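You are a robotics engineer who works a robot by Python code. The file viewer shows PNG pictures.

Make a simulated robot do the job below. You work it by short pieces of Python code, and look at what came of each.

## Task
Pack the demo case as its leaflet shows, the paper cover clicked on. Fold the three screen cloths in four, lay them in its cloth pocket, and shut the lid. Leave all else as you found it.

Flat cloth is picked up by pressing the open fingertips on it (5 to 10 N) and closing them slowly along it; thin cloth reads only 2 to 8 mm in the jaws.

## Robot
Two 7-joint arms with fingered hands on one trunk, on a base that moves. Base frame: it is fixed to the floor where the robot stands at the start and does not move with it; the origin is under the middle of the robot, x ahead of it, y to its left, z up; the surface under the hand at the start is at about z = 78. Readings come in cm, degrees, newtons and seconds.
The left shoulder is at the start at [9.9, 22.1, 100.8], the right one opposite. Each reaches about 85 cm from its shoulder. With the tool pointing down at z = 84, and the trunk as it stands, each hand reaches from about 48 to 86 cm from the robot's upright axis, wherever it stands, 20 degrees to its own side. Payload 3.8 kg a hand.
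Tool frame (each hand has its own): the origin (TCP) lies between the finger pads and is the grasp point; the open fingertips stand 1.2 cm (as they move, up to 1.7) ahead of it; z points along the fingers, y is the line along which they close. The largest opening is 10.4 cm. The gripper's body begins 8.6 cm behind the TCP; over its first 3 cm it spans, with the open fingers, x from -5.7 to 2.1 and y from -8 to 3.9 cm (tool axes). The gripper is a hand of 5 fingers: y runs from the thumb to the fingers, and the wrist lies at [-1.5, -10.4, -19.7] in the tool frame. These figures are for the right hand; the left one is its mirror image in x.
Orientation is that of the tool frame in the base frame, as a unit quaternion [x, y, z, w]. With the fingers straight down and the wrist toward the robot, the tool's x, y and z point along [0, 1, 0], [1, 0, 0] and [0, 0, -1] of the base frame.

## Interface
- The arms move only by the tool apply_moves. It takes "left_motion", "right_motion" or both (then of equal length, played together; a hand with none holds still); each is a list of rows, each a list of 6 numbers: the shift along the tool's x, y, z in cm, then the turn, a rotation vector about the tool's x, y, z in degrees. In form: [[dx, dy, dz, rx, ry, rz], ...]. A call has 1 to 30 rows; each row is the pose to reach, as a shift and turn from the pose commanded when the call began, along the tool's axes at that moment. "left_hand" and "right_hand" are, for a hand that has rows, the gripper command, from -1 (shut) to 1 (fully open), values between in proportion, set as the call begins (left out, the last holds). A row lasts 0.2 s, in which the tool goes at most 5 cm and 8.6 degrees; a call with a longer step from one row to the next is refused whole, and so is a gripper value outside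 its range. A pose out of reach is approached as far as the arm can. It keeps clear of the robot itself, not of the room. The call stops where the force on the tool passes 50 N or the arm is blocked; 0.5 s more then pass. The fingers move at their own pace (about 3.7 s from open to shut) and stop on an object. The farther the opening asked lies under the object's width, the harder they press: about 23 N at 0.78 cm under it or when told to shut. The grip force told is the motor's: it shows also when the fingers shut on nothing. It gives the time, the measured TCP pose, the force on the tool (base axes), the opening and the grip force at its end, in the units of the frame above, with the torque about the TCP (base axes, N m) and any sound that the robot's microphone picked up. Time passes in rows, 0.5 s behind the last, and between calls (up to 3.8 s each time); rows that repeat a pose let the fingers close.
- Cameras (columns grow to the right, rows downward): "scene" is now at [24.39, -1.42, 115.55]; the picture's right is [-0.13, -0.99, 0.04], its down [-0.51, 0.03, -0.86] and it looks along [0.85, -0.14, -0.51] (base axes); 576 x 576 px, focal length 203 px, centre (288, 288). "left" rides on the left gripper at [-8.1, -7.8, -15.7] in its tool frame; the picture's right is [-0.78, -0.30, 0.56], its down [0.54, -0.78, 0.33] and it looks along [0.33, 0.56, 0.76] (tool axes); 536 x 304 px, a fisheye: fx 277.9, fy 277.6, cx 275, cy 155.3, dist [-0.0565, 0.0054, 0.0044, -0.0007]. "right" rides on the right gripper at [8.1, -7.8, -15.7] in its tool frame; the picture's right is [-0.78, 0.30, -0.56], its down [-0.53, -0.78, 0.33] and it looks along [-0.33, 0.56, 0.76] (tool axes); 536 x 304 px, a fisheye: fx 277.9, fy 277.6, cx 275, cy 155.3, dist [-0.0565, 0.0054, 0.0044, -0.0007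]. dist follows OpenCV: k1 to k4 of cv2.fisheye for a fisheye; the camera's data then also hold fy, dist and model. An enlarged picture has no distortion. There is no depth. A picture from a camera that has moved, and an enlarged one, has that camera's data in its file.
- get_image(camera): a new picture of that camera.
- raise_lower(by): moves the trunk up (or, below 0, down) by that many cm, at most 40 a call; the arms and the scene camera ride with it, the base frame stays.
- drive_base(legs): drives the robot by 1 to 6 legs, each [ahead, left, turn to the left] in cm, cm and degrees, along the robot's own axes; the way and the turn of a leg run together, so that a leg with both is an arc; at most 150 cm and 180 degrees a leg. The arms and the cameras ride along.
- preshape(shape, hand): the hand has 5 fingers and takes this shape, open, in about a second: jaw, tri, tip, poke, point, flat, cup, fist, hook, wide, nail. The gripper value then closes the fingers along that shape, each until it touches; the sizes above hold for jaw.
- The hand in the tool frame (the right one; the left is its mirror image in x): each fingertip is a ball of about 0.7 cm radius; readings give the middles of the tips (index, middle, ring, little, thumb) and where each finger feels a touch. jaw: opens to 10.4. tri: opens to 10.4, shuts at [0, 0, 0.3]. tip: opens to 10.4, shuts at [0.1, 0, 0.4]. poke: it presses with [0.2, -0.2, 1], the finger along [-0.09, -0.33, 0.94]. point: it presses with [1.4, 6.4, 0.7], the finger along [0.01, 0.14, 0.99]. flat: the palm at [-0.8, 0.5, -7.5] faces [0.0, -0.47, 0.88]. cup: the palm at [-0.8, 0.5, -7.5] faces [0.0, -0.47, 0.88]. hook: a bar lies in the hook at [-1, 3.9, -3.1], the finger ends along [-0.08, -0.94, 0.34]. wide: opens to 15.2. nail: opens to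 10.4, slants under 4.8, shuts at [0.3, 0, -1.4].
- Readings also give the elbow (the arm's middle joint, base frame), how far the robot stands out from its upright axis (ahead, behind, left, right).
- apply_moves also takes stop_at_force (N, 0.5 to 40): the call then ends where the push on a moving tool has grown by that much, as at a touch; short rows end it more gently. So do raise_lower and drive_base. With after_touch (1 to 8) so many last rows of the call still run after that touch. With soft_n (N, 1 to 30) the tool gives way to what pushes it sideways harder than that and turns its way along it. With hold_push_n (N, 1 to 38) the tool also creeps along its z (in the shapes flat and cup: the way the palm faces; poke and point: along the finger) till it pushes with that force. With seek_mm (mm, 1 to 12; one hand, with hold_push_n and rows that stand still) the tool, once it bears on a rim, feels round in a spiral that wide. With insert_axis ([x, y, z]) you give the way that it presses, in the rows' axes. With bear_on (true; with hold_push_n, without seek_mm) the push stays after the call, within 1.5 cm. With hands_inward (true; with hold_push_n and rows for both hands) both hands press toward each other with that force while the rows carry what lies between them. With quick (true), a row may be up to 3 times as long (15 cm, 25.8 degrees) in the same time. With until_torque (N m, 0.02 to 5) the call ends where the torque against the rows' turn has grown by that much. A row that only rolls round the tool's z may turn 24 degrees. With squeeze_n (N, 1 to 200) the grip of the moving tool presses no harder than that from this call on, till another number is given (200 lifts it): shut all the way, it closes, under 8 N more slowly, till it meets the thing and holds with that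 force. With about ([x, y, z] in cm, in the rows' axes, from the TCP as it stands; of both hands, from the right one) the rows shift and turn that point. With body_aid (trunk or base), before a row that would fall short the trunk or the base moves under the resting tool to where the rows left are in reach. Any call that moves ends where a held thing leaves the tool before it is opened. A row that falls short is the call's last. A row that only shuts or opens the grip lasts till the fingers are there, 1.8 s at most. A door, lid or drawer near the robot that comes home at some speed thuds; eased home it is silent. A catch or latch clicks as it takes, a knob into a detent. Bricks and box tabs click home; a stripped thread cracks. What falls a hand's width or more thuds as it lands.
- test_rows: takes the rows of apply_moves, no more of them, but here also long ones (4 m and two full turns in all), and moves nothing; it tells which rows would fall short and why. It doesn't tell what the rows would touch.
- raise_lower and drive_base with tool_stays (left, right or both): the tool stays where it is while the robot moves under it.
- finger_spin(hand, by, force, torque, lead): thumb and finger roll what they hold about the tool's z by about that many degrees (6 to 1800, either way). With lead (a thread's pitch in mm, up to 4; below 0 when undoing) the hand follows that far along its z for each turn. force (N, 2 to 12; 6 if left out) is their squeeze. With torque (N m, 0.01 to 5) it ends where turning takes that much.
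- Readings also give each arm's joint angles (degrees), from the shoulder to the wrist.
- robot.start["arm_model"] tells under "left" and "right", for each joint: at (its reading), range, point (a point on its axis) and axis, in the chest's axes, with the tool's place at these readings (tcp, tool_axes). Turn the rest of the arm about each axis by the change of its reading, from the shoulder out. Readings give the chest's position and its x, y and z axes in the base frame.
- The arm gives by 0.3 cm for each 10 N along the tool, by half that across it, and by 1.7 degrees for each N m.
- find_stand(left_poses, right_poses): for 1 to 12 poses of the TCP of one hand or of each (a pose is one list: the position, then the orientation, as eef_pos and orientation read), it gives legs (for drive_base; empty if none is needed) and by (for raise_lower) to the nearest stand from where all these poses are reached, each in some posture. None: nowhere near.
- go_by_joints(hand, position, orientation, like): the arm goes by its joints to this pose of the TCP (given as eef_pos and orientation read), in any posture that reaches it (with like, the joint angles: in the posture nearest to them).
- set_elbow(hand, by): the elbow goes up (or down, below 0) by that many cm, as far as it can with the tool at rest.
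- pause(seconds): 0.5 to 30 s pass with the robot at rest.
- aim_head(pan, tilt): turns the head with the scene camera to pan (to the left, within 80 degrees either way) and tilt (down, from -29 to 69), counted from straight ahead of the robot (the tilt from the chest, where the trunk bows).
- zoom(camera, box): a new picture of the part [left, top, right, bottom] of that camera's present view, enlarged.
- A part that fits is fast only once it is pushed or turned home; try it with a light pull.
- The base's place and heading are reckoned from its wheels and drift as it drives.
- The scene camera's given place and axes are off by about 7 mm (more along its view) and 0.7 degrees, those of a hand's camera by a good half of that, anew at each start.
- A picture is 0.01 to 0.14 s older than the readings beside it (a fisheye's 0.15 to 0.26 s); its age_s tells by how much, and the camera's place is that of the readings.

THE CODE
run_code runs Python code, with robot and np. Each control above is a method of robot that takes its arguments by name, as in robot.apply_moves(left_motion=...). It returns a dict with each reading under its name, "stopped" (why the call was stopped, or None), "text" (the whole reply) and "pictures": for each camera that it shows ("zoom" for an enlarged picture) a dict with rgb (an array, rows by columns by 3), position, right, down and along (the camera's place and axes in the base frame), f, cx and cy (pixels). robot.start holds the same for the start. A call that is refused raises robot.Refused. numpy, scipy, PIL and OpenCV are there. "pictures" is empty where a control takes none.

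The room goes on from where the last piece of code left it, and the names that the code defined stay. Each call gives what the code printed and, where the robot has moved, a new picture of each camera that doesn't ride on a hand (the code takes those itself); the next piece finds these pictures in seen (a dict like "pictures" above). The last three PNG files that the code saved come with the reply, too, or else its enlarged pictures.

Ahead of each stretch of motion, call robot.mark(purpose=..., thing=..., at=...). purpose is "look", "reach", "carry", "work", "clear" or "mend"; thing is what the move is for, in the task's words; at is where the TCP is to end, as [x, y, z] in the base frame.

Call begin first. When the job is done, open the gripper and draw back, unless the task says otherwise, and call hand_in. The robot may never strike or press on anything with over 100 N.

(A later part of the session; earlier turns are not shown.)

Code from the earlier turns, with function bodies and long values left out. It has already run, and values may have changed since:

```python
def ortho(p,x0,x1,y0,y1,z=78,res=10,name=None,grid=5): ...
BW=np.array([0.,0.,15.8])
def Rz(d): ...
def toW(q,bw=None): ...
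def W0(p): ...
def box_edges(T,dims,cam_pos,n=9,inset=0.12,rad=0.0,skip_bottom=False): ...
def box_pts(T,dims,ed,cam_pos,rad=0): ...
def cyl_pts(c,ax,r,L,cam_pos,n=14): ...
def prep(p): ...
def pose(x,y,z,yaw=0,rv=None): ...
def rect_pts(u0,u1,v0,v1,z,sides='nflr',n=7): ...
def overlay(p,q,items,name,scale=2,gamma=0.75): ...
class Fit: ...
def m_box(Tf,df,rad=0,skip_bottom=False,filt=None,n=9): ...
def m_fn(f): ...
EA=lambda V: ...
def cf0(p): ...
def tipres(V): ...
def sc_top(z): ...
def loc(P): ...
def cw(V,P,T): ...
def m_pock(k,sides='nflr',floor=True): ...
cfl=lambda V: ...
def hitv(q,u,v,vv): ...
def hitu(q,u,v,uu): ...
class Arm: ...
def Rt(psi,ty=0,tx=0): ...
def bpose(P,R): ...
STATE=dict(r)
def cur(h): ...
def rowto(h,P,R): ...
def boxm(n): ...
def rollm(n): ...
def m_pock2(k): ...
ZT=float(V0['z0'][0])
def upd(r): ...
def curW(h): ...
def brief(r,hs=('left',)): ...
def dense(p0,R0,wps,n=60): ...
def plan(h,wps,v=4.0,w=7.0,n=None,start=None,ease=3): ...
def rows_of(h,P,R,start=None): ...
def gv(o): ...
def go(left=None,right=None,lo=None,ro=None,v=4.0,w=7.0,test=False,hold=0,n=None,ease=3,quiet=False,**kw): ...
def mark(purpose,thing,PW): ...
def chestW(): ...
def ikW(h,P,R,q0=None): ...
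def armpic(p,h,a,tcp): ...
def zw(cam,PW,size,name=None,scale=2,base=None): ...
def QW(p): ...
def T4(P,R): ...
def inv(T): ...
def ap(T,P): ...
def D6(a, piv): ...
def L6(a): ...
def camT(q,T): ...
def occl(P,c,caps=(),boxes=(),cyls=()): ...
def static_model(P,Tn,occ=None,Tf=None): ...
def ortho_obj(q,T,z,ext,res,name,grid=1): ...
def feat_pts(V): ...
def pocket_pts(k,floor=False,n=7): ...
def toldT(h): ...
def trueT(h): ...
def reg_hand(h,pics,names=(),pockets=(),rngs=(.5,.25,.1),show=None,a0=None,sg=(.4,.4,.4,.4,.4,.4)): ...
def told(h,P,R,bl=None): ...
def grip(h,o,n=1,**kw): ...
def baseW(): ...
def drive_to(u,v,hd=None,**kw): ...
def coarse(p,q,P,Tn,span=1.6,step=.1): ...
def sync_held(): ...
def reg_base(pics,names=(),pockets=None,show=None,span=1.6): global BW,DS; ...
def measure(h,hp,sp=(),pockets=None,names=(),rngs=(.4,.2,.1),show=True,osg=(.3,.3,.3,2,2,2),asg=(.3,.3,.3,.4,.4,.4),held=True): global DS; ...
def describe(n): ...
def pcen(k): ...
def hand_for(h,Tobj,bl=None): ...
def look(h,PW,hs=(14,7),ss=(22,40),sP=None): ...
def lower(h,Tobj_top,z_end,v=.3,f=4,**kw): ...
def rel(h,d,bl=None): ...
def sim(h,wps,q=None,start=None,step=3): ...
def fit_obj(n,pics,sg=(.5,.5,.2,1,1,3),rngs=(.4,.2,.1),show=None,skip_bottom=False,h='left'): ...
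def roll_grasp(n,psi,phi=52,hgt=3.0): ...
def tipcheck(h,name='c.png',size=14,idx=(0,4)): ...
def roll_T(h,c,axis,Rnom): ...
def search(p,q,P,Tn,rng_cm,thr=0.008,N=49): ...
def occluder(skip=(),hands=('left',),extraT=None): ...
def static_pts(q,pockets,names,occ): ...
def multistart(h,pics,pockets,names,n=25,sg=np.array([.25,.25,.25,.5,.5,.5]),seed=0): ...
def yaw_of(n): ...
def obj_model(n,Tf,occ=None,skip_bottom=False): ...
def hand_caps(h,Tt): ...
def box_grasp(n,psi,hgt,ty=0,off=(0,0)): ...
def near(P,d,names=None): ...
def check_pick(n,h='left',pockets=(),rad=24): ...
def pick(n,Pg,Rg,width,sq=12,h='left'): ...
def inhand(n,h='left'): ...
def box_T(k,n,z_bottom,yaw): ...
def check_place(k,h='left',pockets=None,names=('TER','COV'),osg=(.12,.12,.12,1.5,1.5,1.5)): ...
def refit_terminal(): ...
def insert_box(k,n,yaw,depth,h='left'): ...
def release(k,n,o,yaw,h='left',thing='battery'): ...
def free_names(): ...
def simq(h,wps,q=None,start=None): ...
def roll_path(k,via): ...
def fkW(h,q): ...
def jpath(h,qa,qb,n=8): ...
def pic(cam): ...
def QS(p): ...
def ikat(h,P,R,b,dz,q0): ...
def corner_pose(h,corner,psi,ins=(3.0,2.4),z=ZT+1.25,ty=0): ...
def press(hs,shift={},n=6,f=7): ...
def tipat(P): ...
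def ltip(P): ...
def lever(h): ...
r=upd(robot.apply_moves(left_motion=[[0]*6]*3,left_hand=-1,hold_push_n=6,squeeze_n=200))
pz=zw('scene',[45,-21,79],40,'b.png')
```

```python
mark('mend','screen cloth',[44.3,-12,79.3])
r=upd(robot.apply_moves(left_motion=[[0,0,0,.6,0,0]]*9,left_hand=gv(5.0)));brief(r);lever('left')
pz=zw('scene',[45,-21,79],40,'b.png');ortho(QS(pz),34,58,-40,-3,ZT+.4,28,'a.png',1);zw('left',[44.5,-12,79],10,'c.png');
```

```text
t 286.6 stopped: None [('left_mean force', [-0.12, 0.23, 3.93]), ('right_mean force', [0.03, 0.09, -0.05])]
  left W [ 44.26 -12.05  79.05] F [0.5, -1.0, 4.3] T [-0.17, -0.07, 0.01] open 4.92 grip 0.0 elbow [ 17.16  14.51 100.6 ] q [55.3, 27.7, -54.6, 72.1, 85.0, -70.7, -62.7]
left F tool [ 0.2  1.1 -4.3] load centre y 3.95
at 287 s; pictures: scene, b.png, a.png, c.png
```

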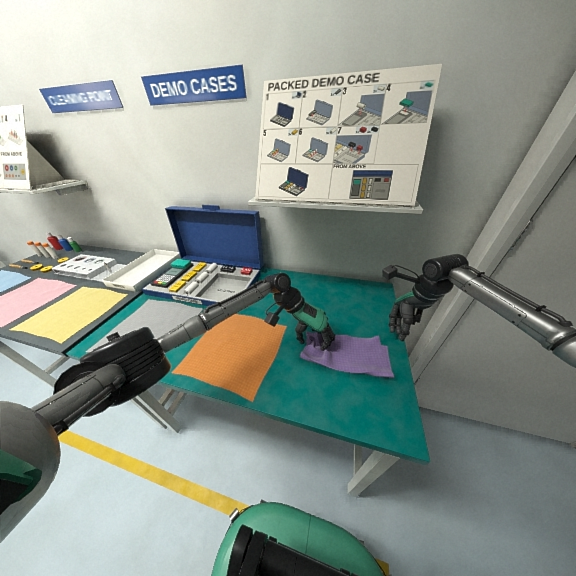

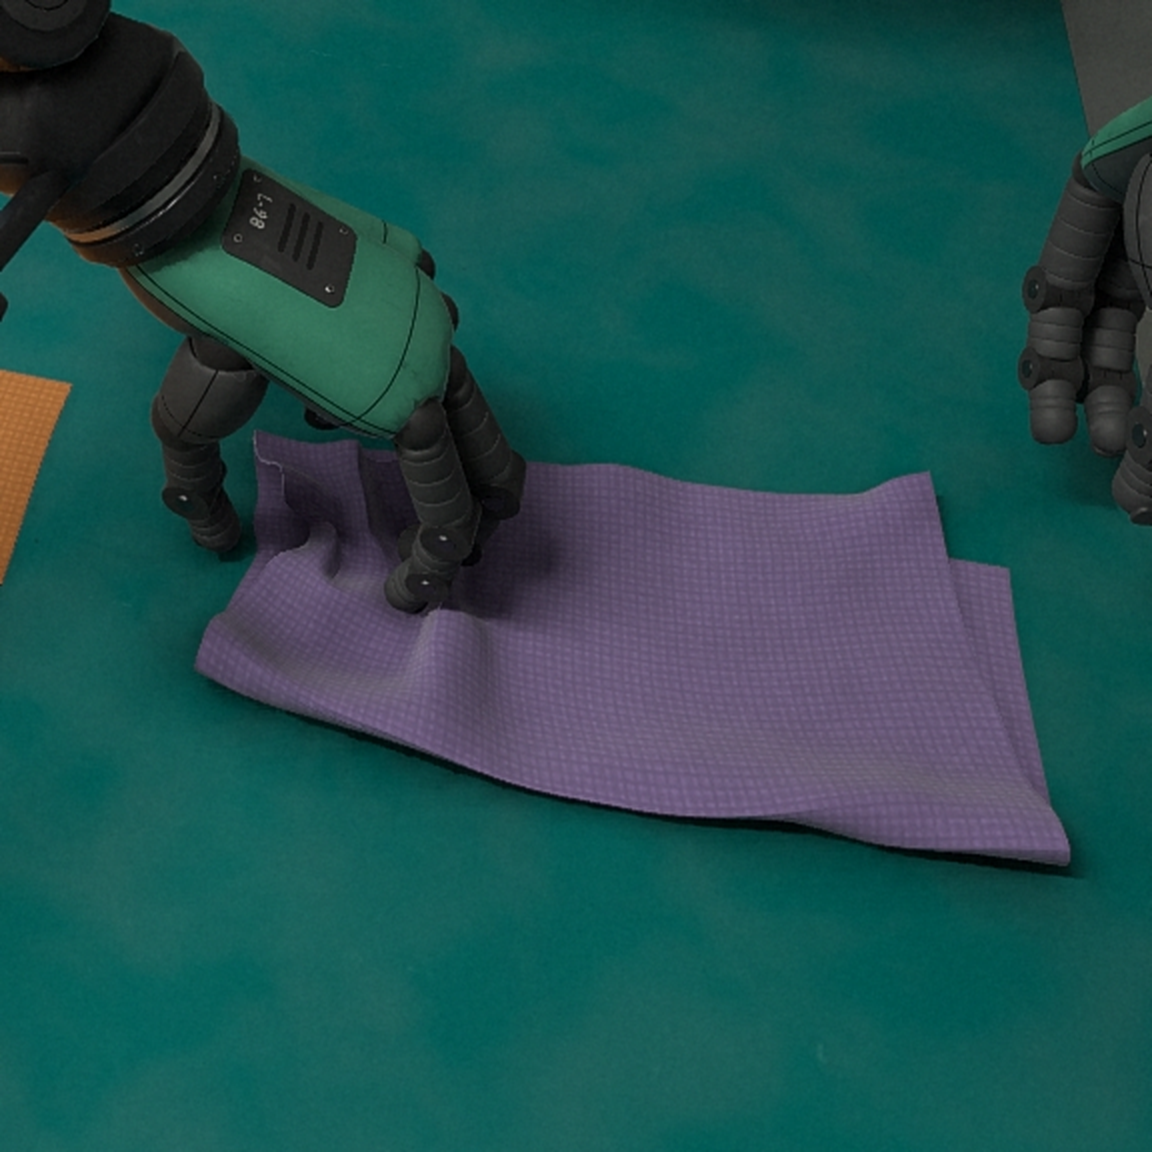

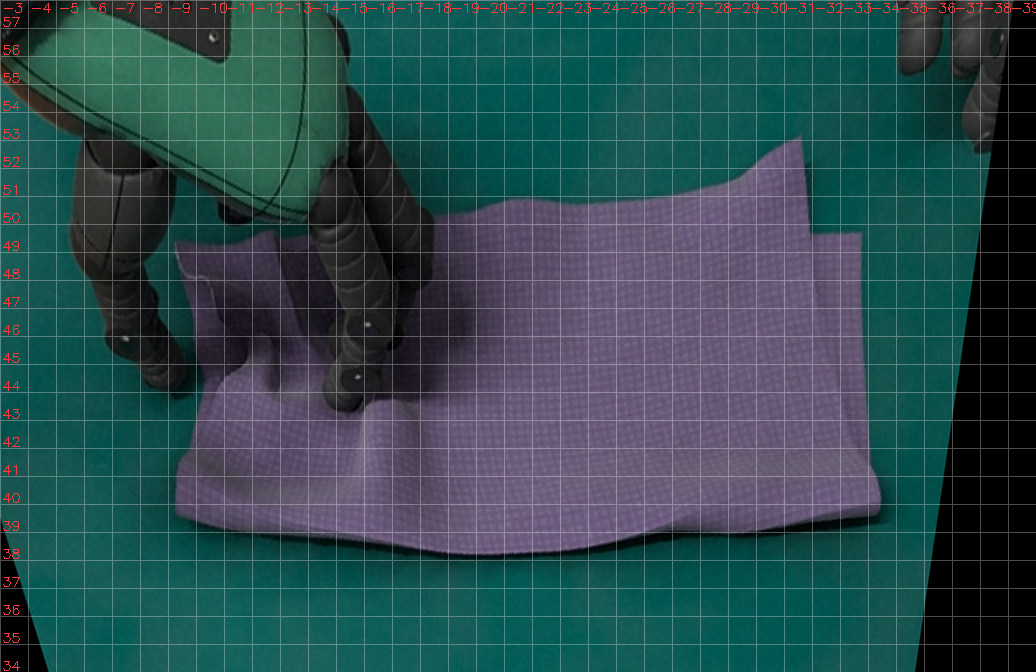

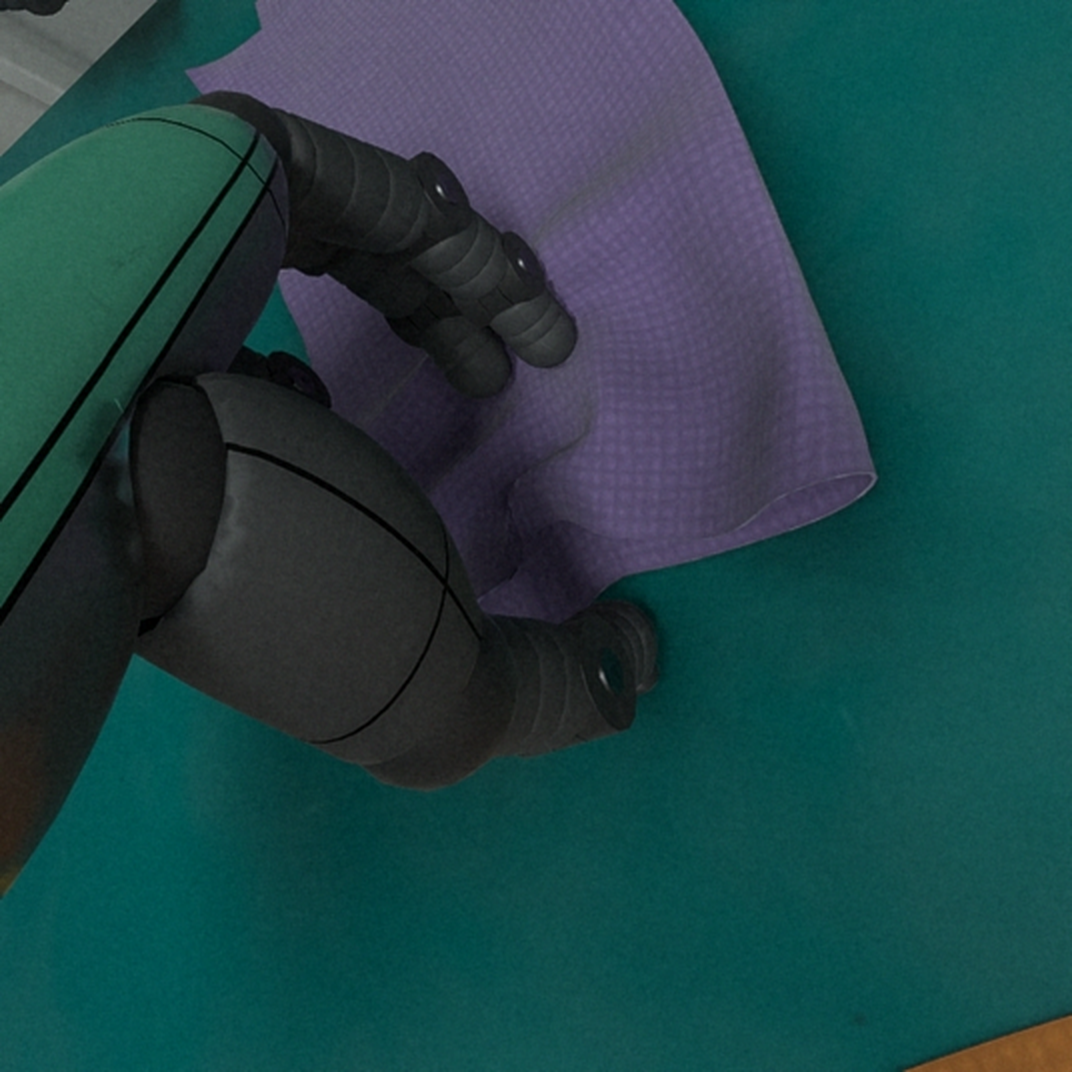

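```python
r=go(left=[rel('left',[0,0,2.6])],v=.9,hold=3)
pz=zw('scene',[45,-21,79],40);ortho(QS(pz),34,58,-40,-3,ZT+.4,28,'a.png',1);zw('scene',[45,-12,79],16,'b.png');zw('left',[44.5,-12,79],10,'c.png');
```

```text
t 288.3 stopped: None [('left_mean force', [-0.06, 0.02, -0.09]), ('right_mean force', [0.03, 0.08, -0.06])]
  left W [ 44.27 -11.9   81.44] F [-0.1, 0.0, 0.0] T [-0.01, -0.01, 0.02] open 4.94 grip 0.0 elbow [ 17.4   14.96 101.29] q [56.7, 28.8, -53.9, 74.9, 85.0, -73.0, -59.9]
at 288 s; pictures: scene, a.png, b.png, c.png
```

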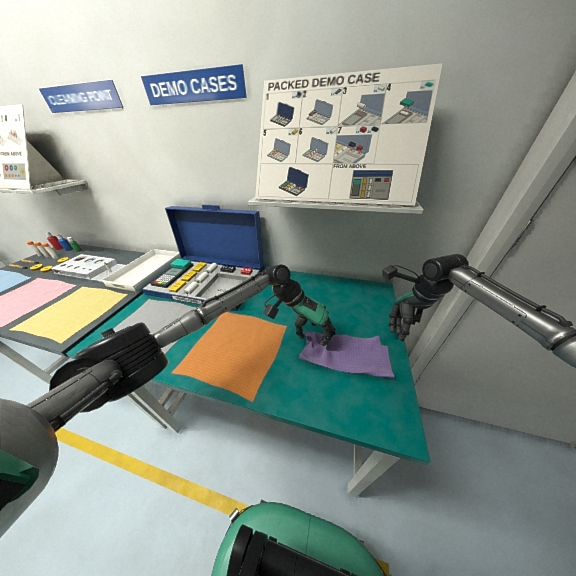

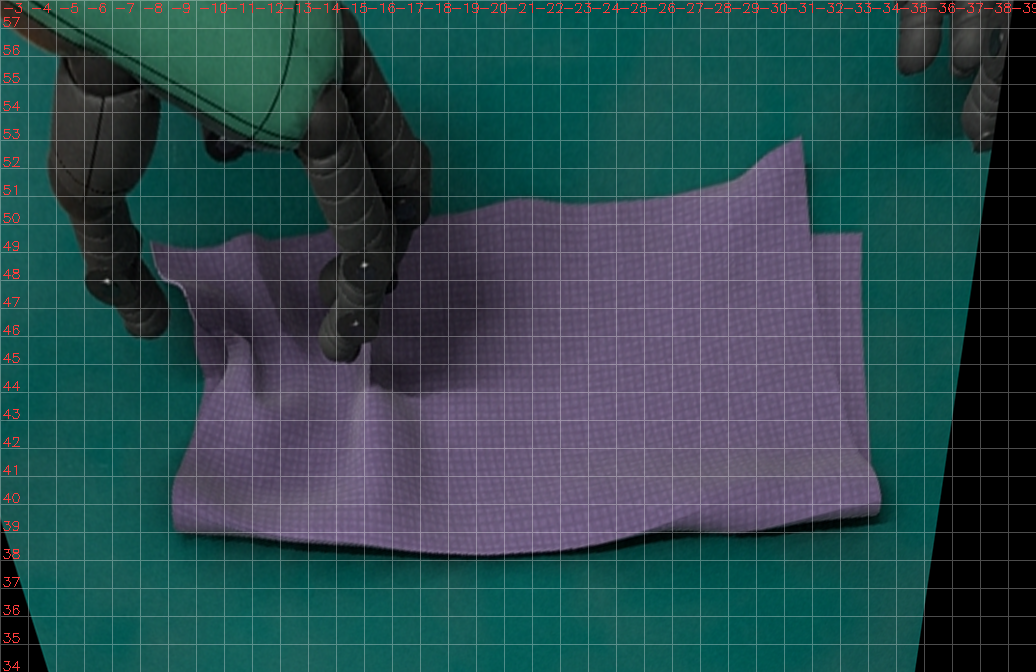

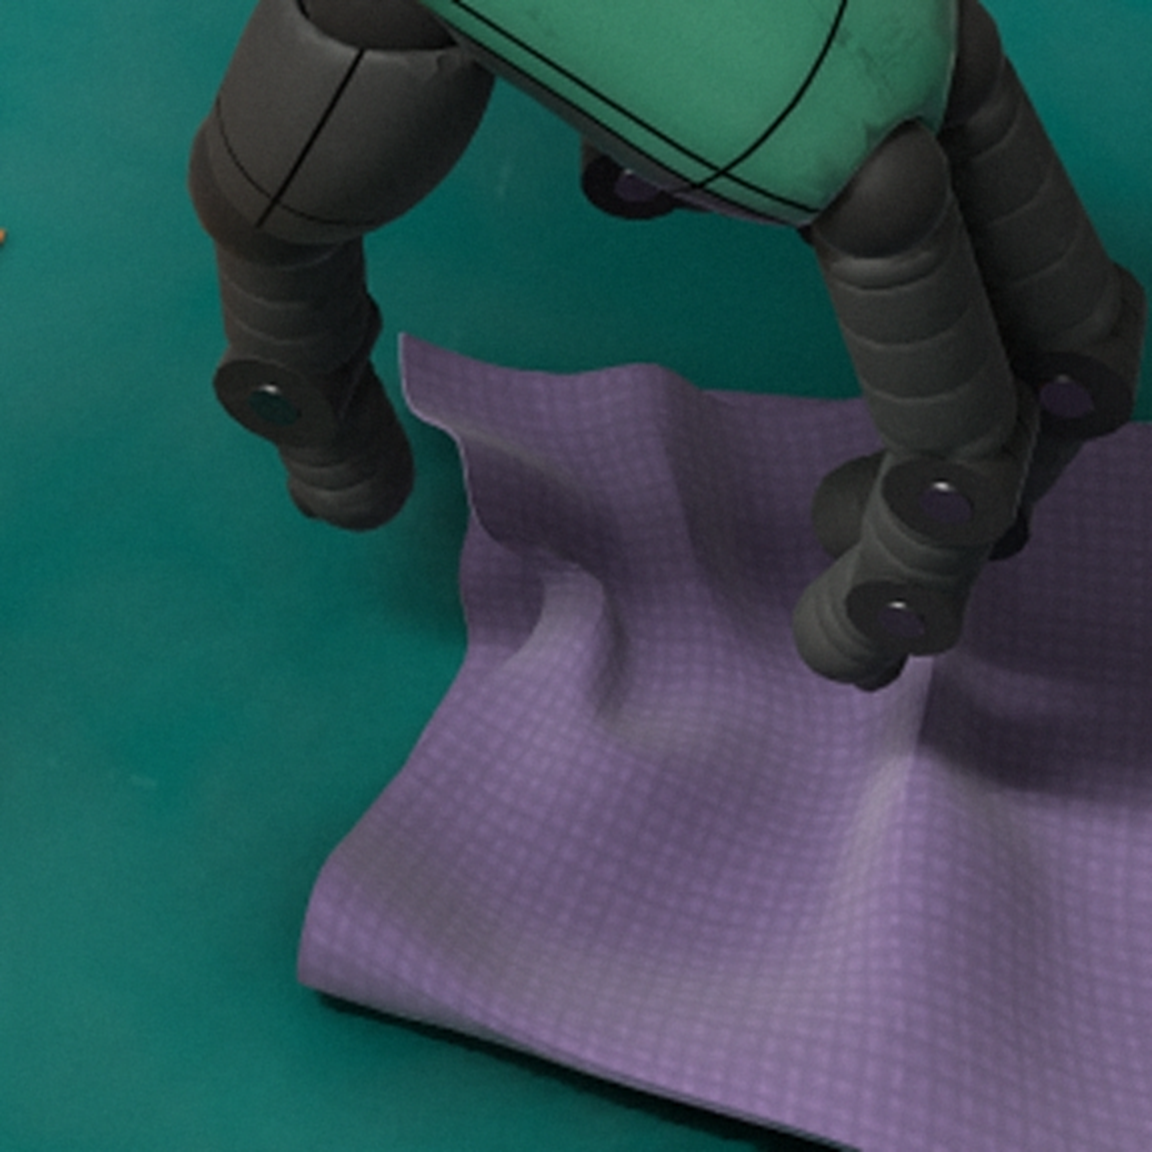

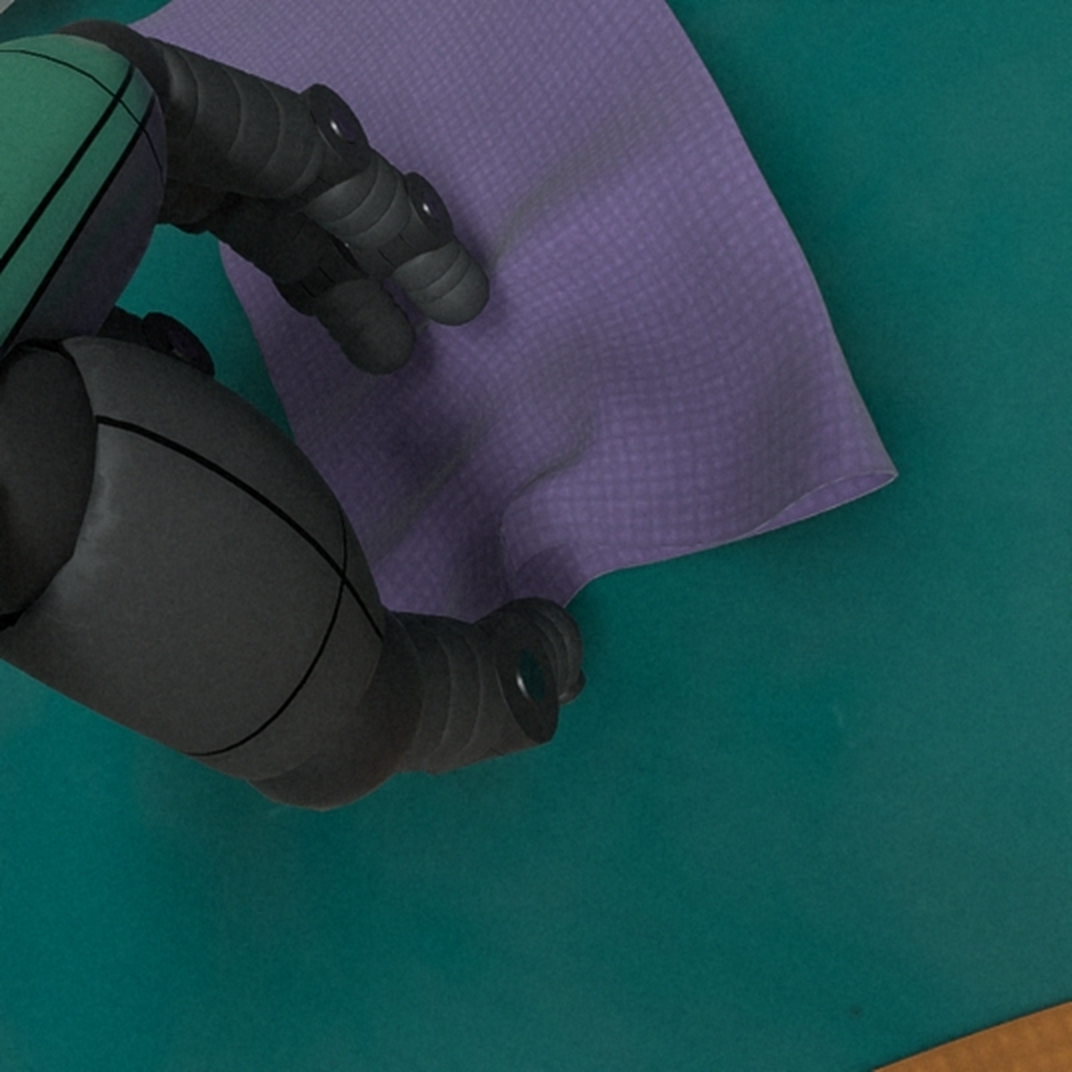

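```python
mark('mend','screen cloth',[44.5,-30,80.3])
r=go(right=[tipat([49,-29,82.3])+(2,),tipat([47.6,-27.2,80.3])],v=2)
r=go(right=[tipat([47.6,-27.2,78.7])],v=.4,stop_at_force=1.2)
print(ap(trueT('right'),np.array(STATE['right_fingertips']))[[0,1,4]])
r=go(right=[rel('right',[-1.3,-2.1,0])],v=.4,ease=2,hold=1)
pz=zw('scene',[45,-21,79],40,'b.png');ortho(QS(pz),34,58,-40,-3,ZT+.4,28,'a.png',1);
```

```text
t 290.3 stopped: None []
  right W [ 45.54 -27.33  81.49] F [0.0, 0.2, 0.3] T [-0.01, 0.0, -0.01] open 3.58 grip 0.0 elbow [ 20.23 -51.01 104.7 ] q [67.5, 24.8, -68.1, 74.4, 58.7, -81.9, 41.8]
t 292.0 stopped: stopped in row 6 (right hand): the force on the tool changed by as much as was asked; the commanded pose now lies on the row's line, as far along as the tool got []
  right W [ 45.6  -27.38  80.22] F [0.2, 0.1, 0.9] T [0.01, -0.04, -0.01] open 3.56 grip 0.1 elbow [ 20.09 -50.76 104.19] q [66.6, 24.4, -68.4, 73.2, 58.0, -80.4, 41.2]
[[ 47.58 -26.28  79.05]
 [ 47.7  -28.09  78.98]
 [ 43.27 -27.51  81.46]]
t 293.9 stopped: None []
  right W [ 44.29 -29.55  80.21] F [0.2, 0.6, 1.1] T [-0.01, 0.01, 0.0] open 3.58 grip 0.0 elbow [ 18.92 -53.13 104.01] q [64.8, 29.3, -67.6, 78.8, 58.4, -80.8, 41.6]
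at 294 s; pictures: scene, b.png, a.png
```

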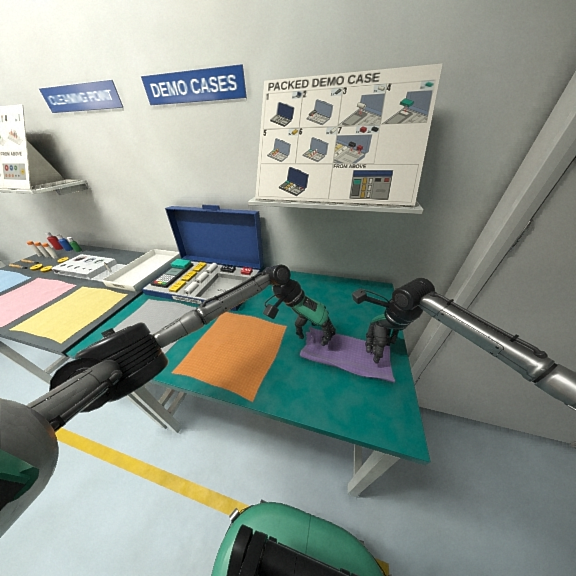

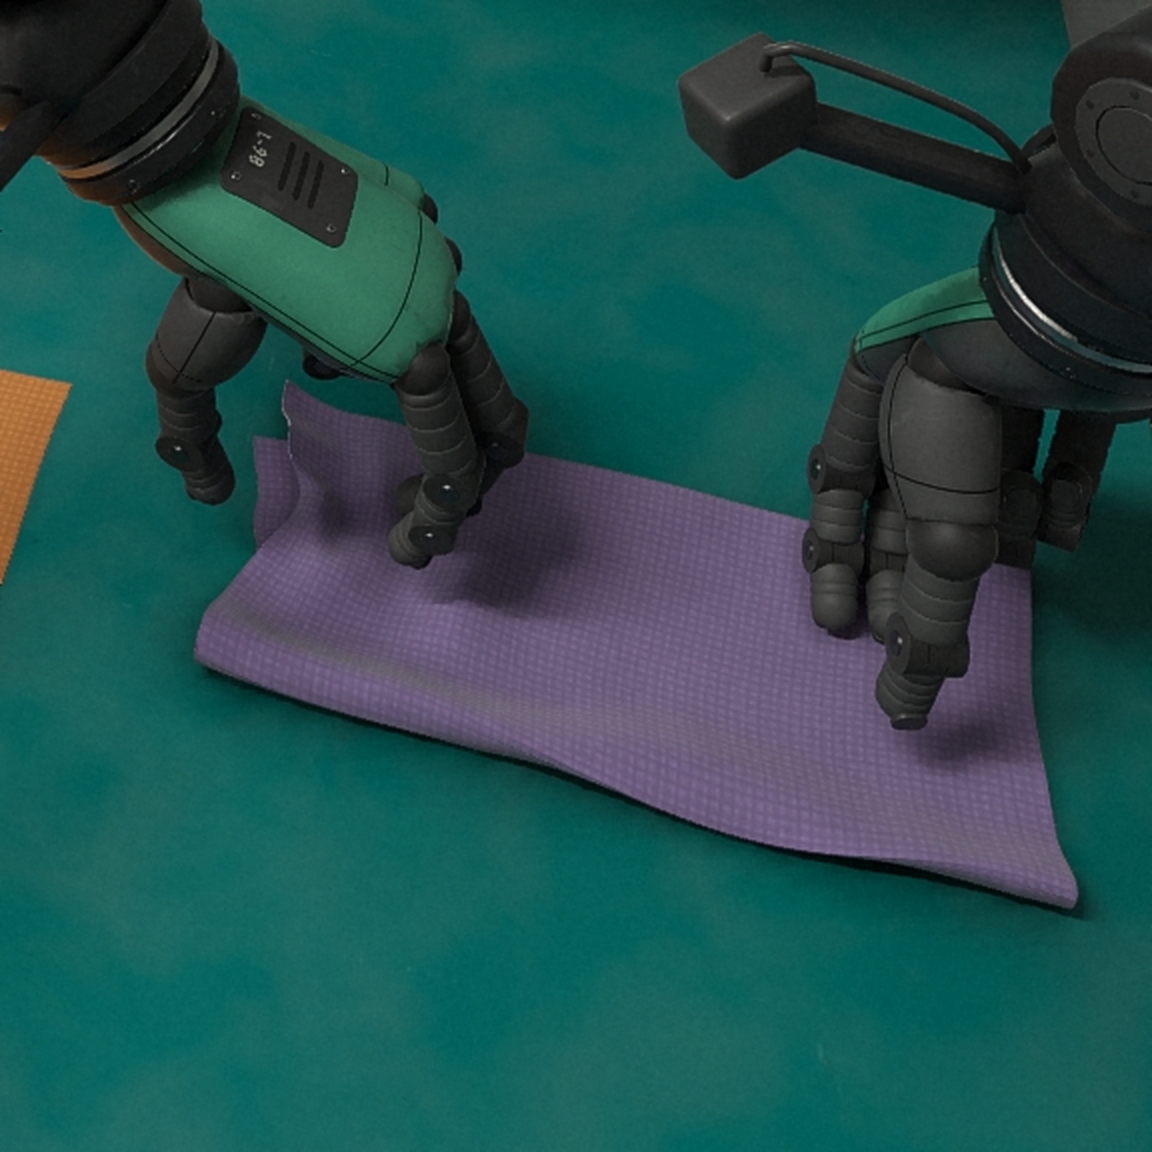

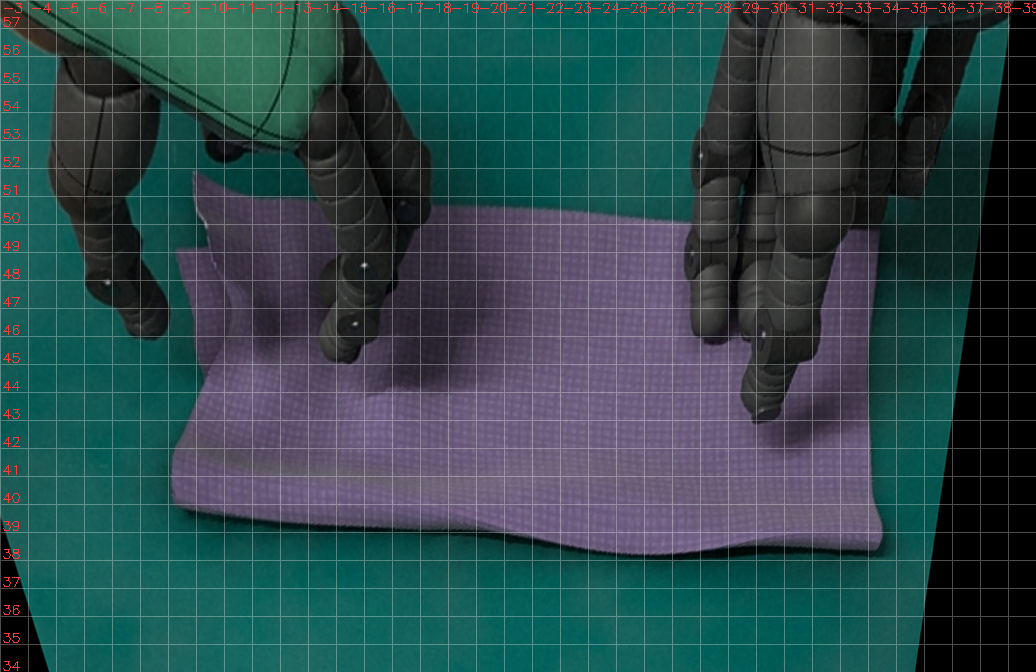

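```python
R2=Rt(-90,0,.8);P2=np.array([44.6,-11.9,ZT+1.3])
L=[told('left',P2+[0,0,.55],R2)];Rr=[rel('right',[0,-.3,3.5],2),([38,-47,92],Rt(15))]
go(left=L,right=Rr,test=True)
mark('work','screen cloth',P2)
r=go(left=L,right=Rr,lo=4.0,ro=4.0)
r=press(('left',),n=5,f=4.5);lever('left');print(ap(trueT('left'),np.array(STATE['left_fingertips']))[[0,1,4]]);zw('left',[44.5,-12,79],10,'c.png');
```

```text
8 rows: every row is in reach
left 
t 296.1 stopped: None []
  left W [ 44.47 -11.93  79.59] F [-0.1, 0.0, 0.2] T [0.0, -0.02, 0.02] open 4.08 grip 0.1 elbow [ 17.18  14.51 100.8 ] q [55.4, 27.6, -53.9, 72.0, 85.0, -71.4, -62.7]
  right W [ 38.06 -47.01  92.06] F [0.0, 0.3, 0.1] T [-0.01, 0.0, 0.0] open 4.06 grip 0.1 elbow [  1.43 -69.74 114.12] q [54.3, 82.0, -55.3, 123.2, 63.7, -54.3, 30.7]
t 297.6 stopped: None [('left_mean force', [-0.06, 0.38, 2.11]), ('left_touch', [None, None, None, None, [-0.33, -3.12, 1.12]]), ('right_mean force', [0.06, 0.3, -0.15])]
  left W [ 44.53 -11.95  78.98] F [-0.8, 0.8, 6.6] T [0.03, 0.04, 0.0] open 4.14 grip 0.0 elbow [ 17.19  14.18 100.59] q [55.0, 27.2, -53.8, 70.9, 85.0, -70.8, -63.8]
left F tool [-0.6 -0.9 -6.6] load centre y -0.45
[[ 43.72 -14.46  78.94]
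 [ 45.46 -14.6   78.81]
 [ 44.58  -9.17  78.98]]
at 298 s; pictures: scene, c.png
```

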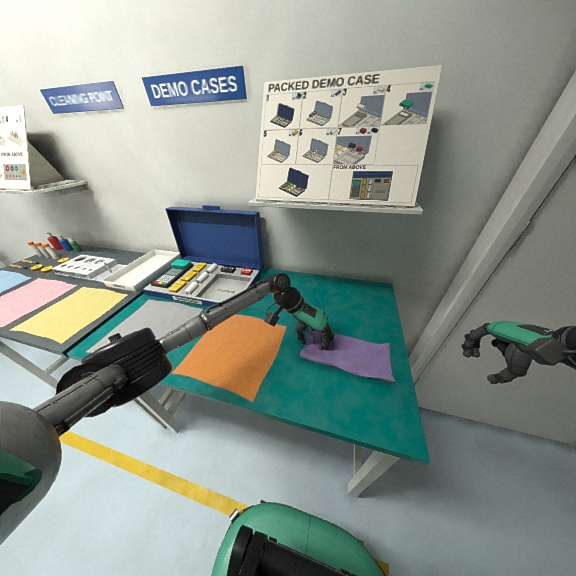

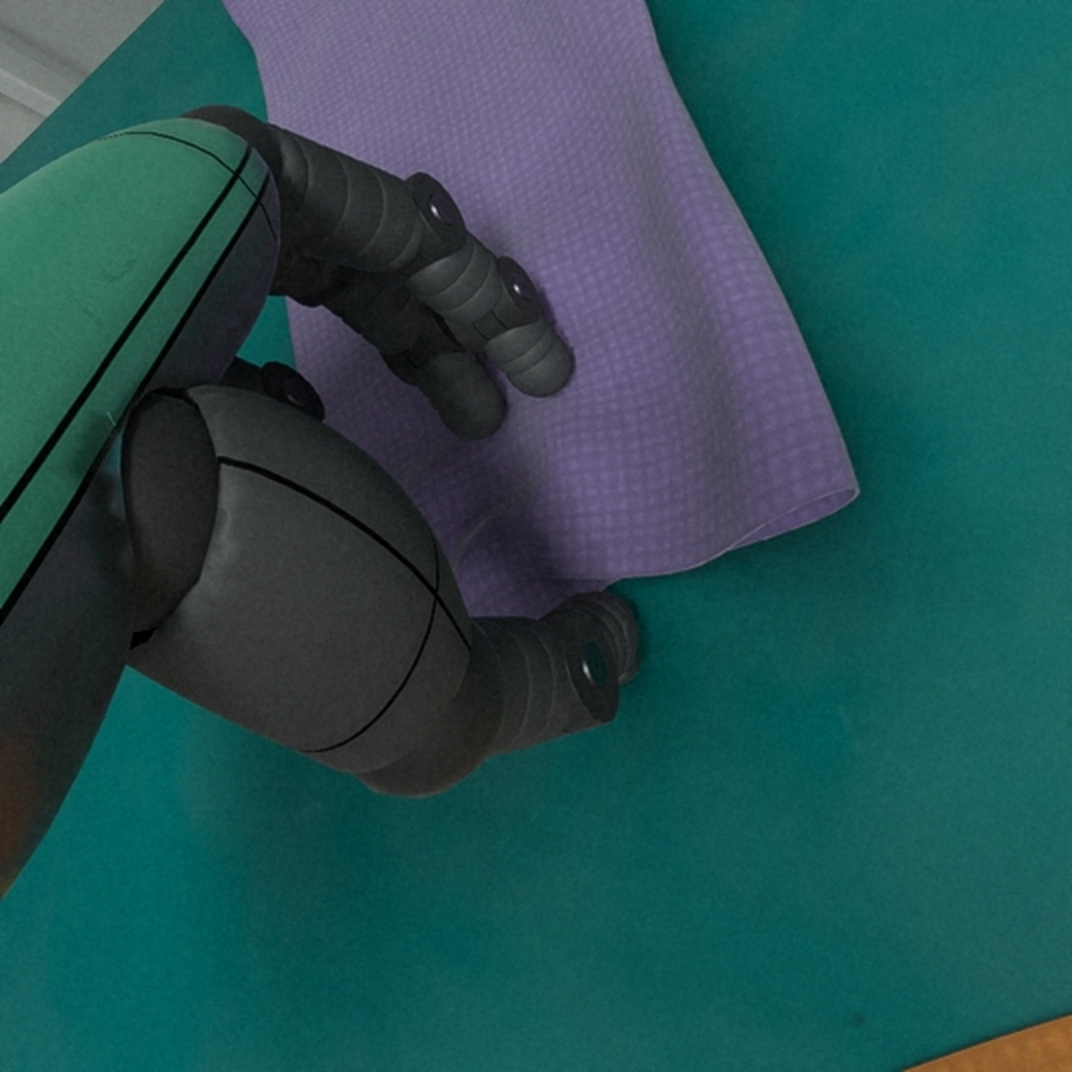

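```python
def pinch(hs,travel=2.3,f=5,sq=14,n=10,lead=.3):
    rows=[[0,min(travel,.28*k+lead),0,0,0,0] for k in range(1,n+1)]
    a={h+'_motion':rows for h in hs};a.update({h+'_hand':-1 for h in hs})
    r=upd(robot.apply_moves(**a,hold_push_n=f,squeeze_n=sq));brief(r,hs)
    for h in hs: print(ap(trueT(h),np.array(STATE[h+'_fingertips']))[[0,1,4]])
    return r
r=pinch(('left',))
pz=zw('scene',[45,-21,79],40,'b.png');zw('left',[44.5,-14,79],10,'c.png');
```

```text
t 300.1 stopped: None [('left_mean force', [-0.59, 1.49, 3.6]), ('right_mean force', [-0.02, 0.26, -0.02])]
  left W [ 44.52 -14.23  78.98] F [-0.8, 1.7, 4.1] T [0.05, 0.01, 0.02] open 0.0 grip 14.1 elbow [ 17.66  12.91 100.5 ] q [55.6, 24.5, -54.7, 70.1, 83.4, -70.1, -61.8]
[[ 43.65 -14.08  78.9 ]
 [ 45.47 -14.08  79.1 ]
 [ 44.64 -12.88  79.13]]
at 300 s; pictures: scene, b.png, c.png
```

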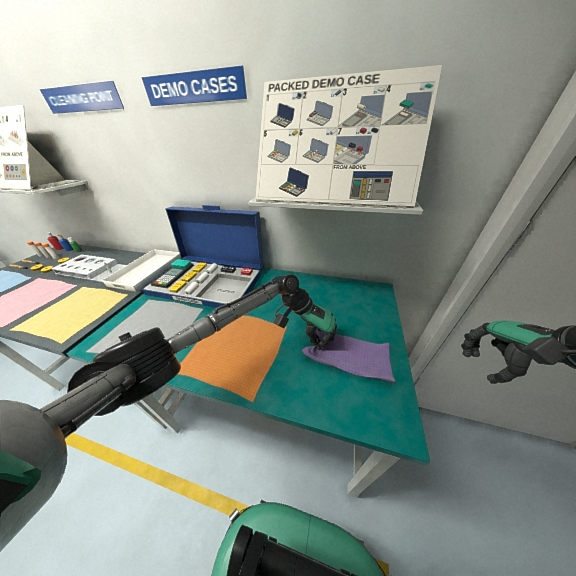

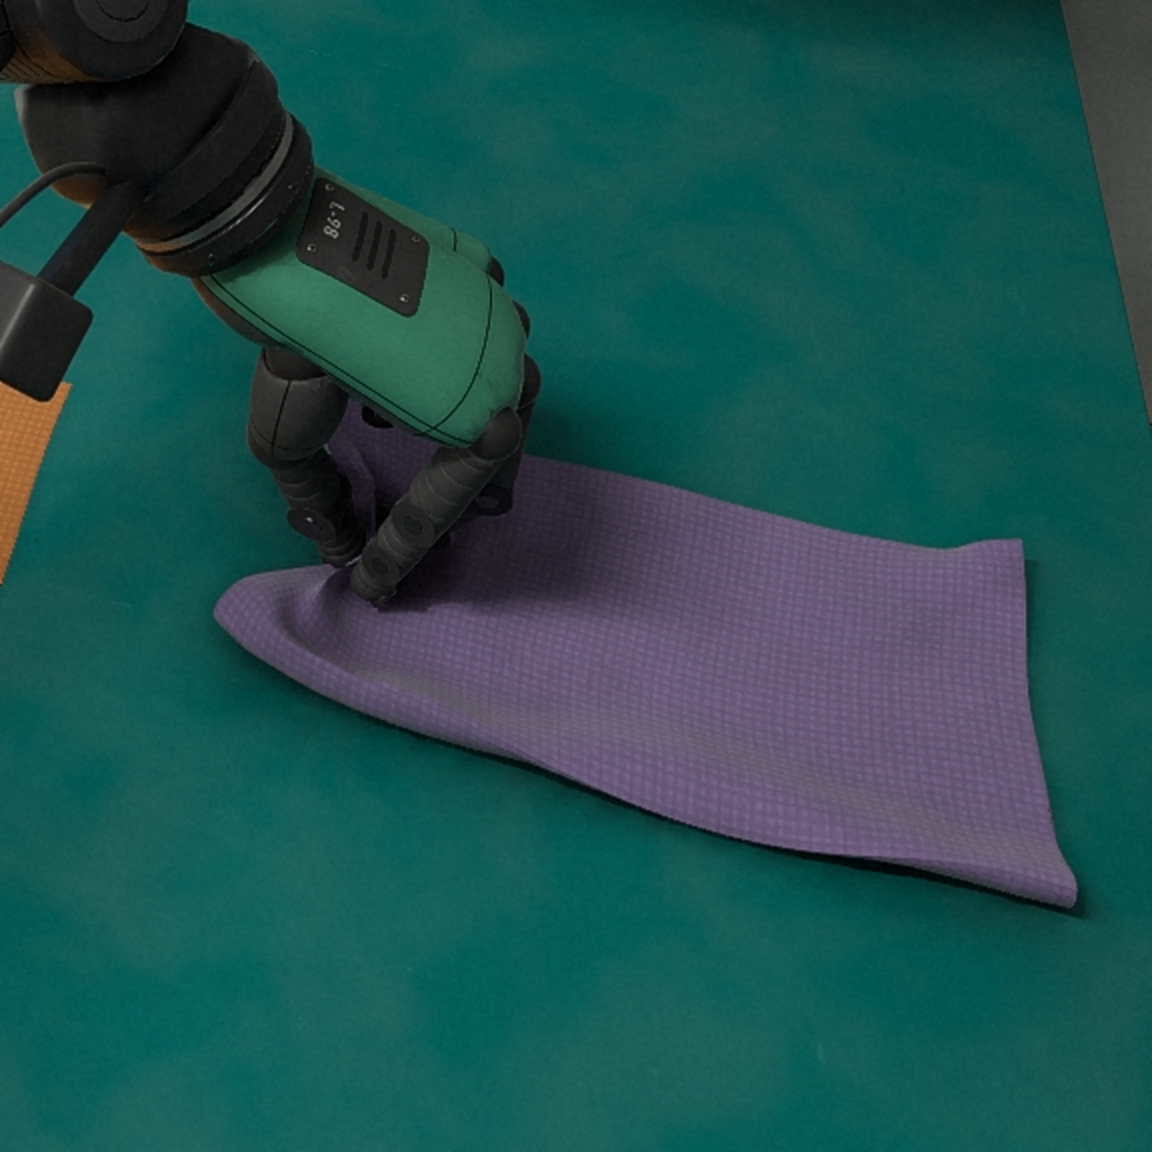

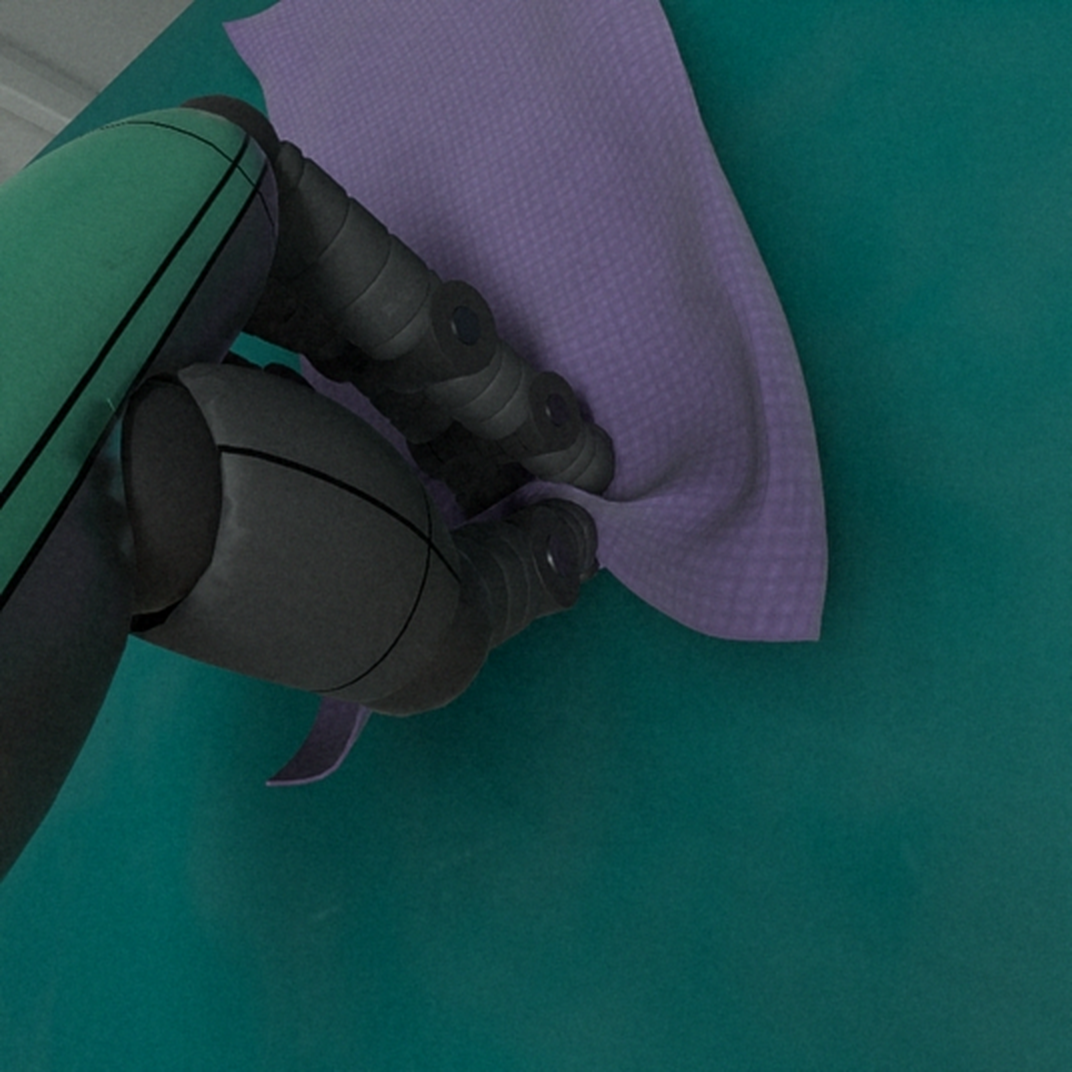

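```python
mark('work','screen cloth',[44.3,-31,80.5])
Rf=Rt(-90,0,0)
r=go(left=[rel('left',[0,-.8,3.5],2),([44.4,-20.5,86.8],Rf)],v=1.4,hold=2)
pz=zw('scene',[45,-21,81],34,'b.png');zw('left',curW('left')[0],14,'c.png');zw('right',[44.5,-21,82],22,'a.png');
```

```text
t 302.9 stopped: None [('left_mean force', [-0.03, 0.13, -0.05]), ('right_mean force', [-0.06, 0.24, 0.01])]
  left W [ 44.34 -20.52  86.59] F [0.0, 0.2, 0.0] T [-0.02, -0.01, 0.01] open 0.0 grip 14.0 elbow [ 20.09  10.24 102.6 ] q [62.2, 19.0, -55.3, 74.7, 80.0, -74.4, -49.0]
at 303 s; pictures: scene, b.png, c.png, a.png
```

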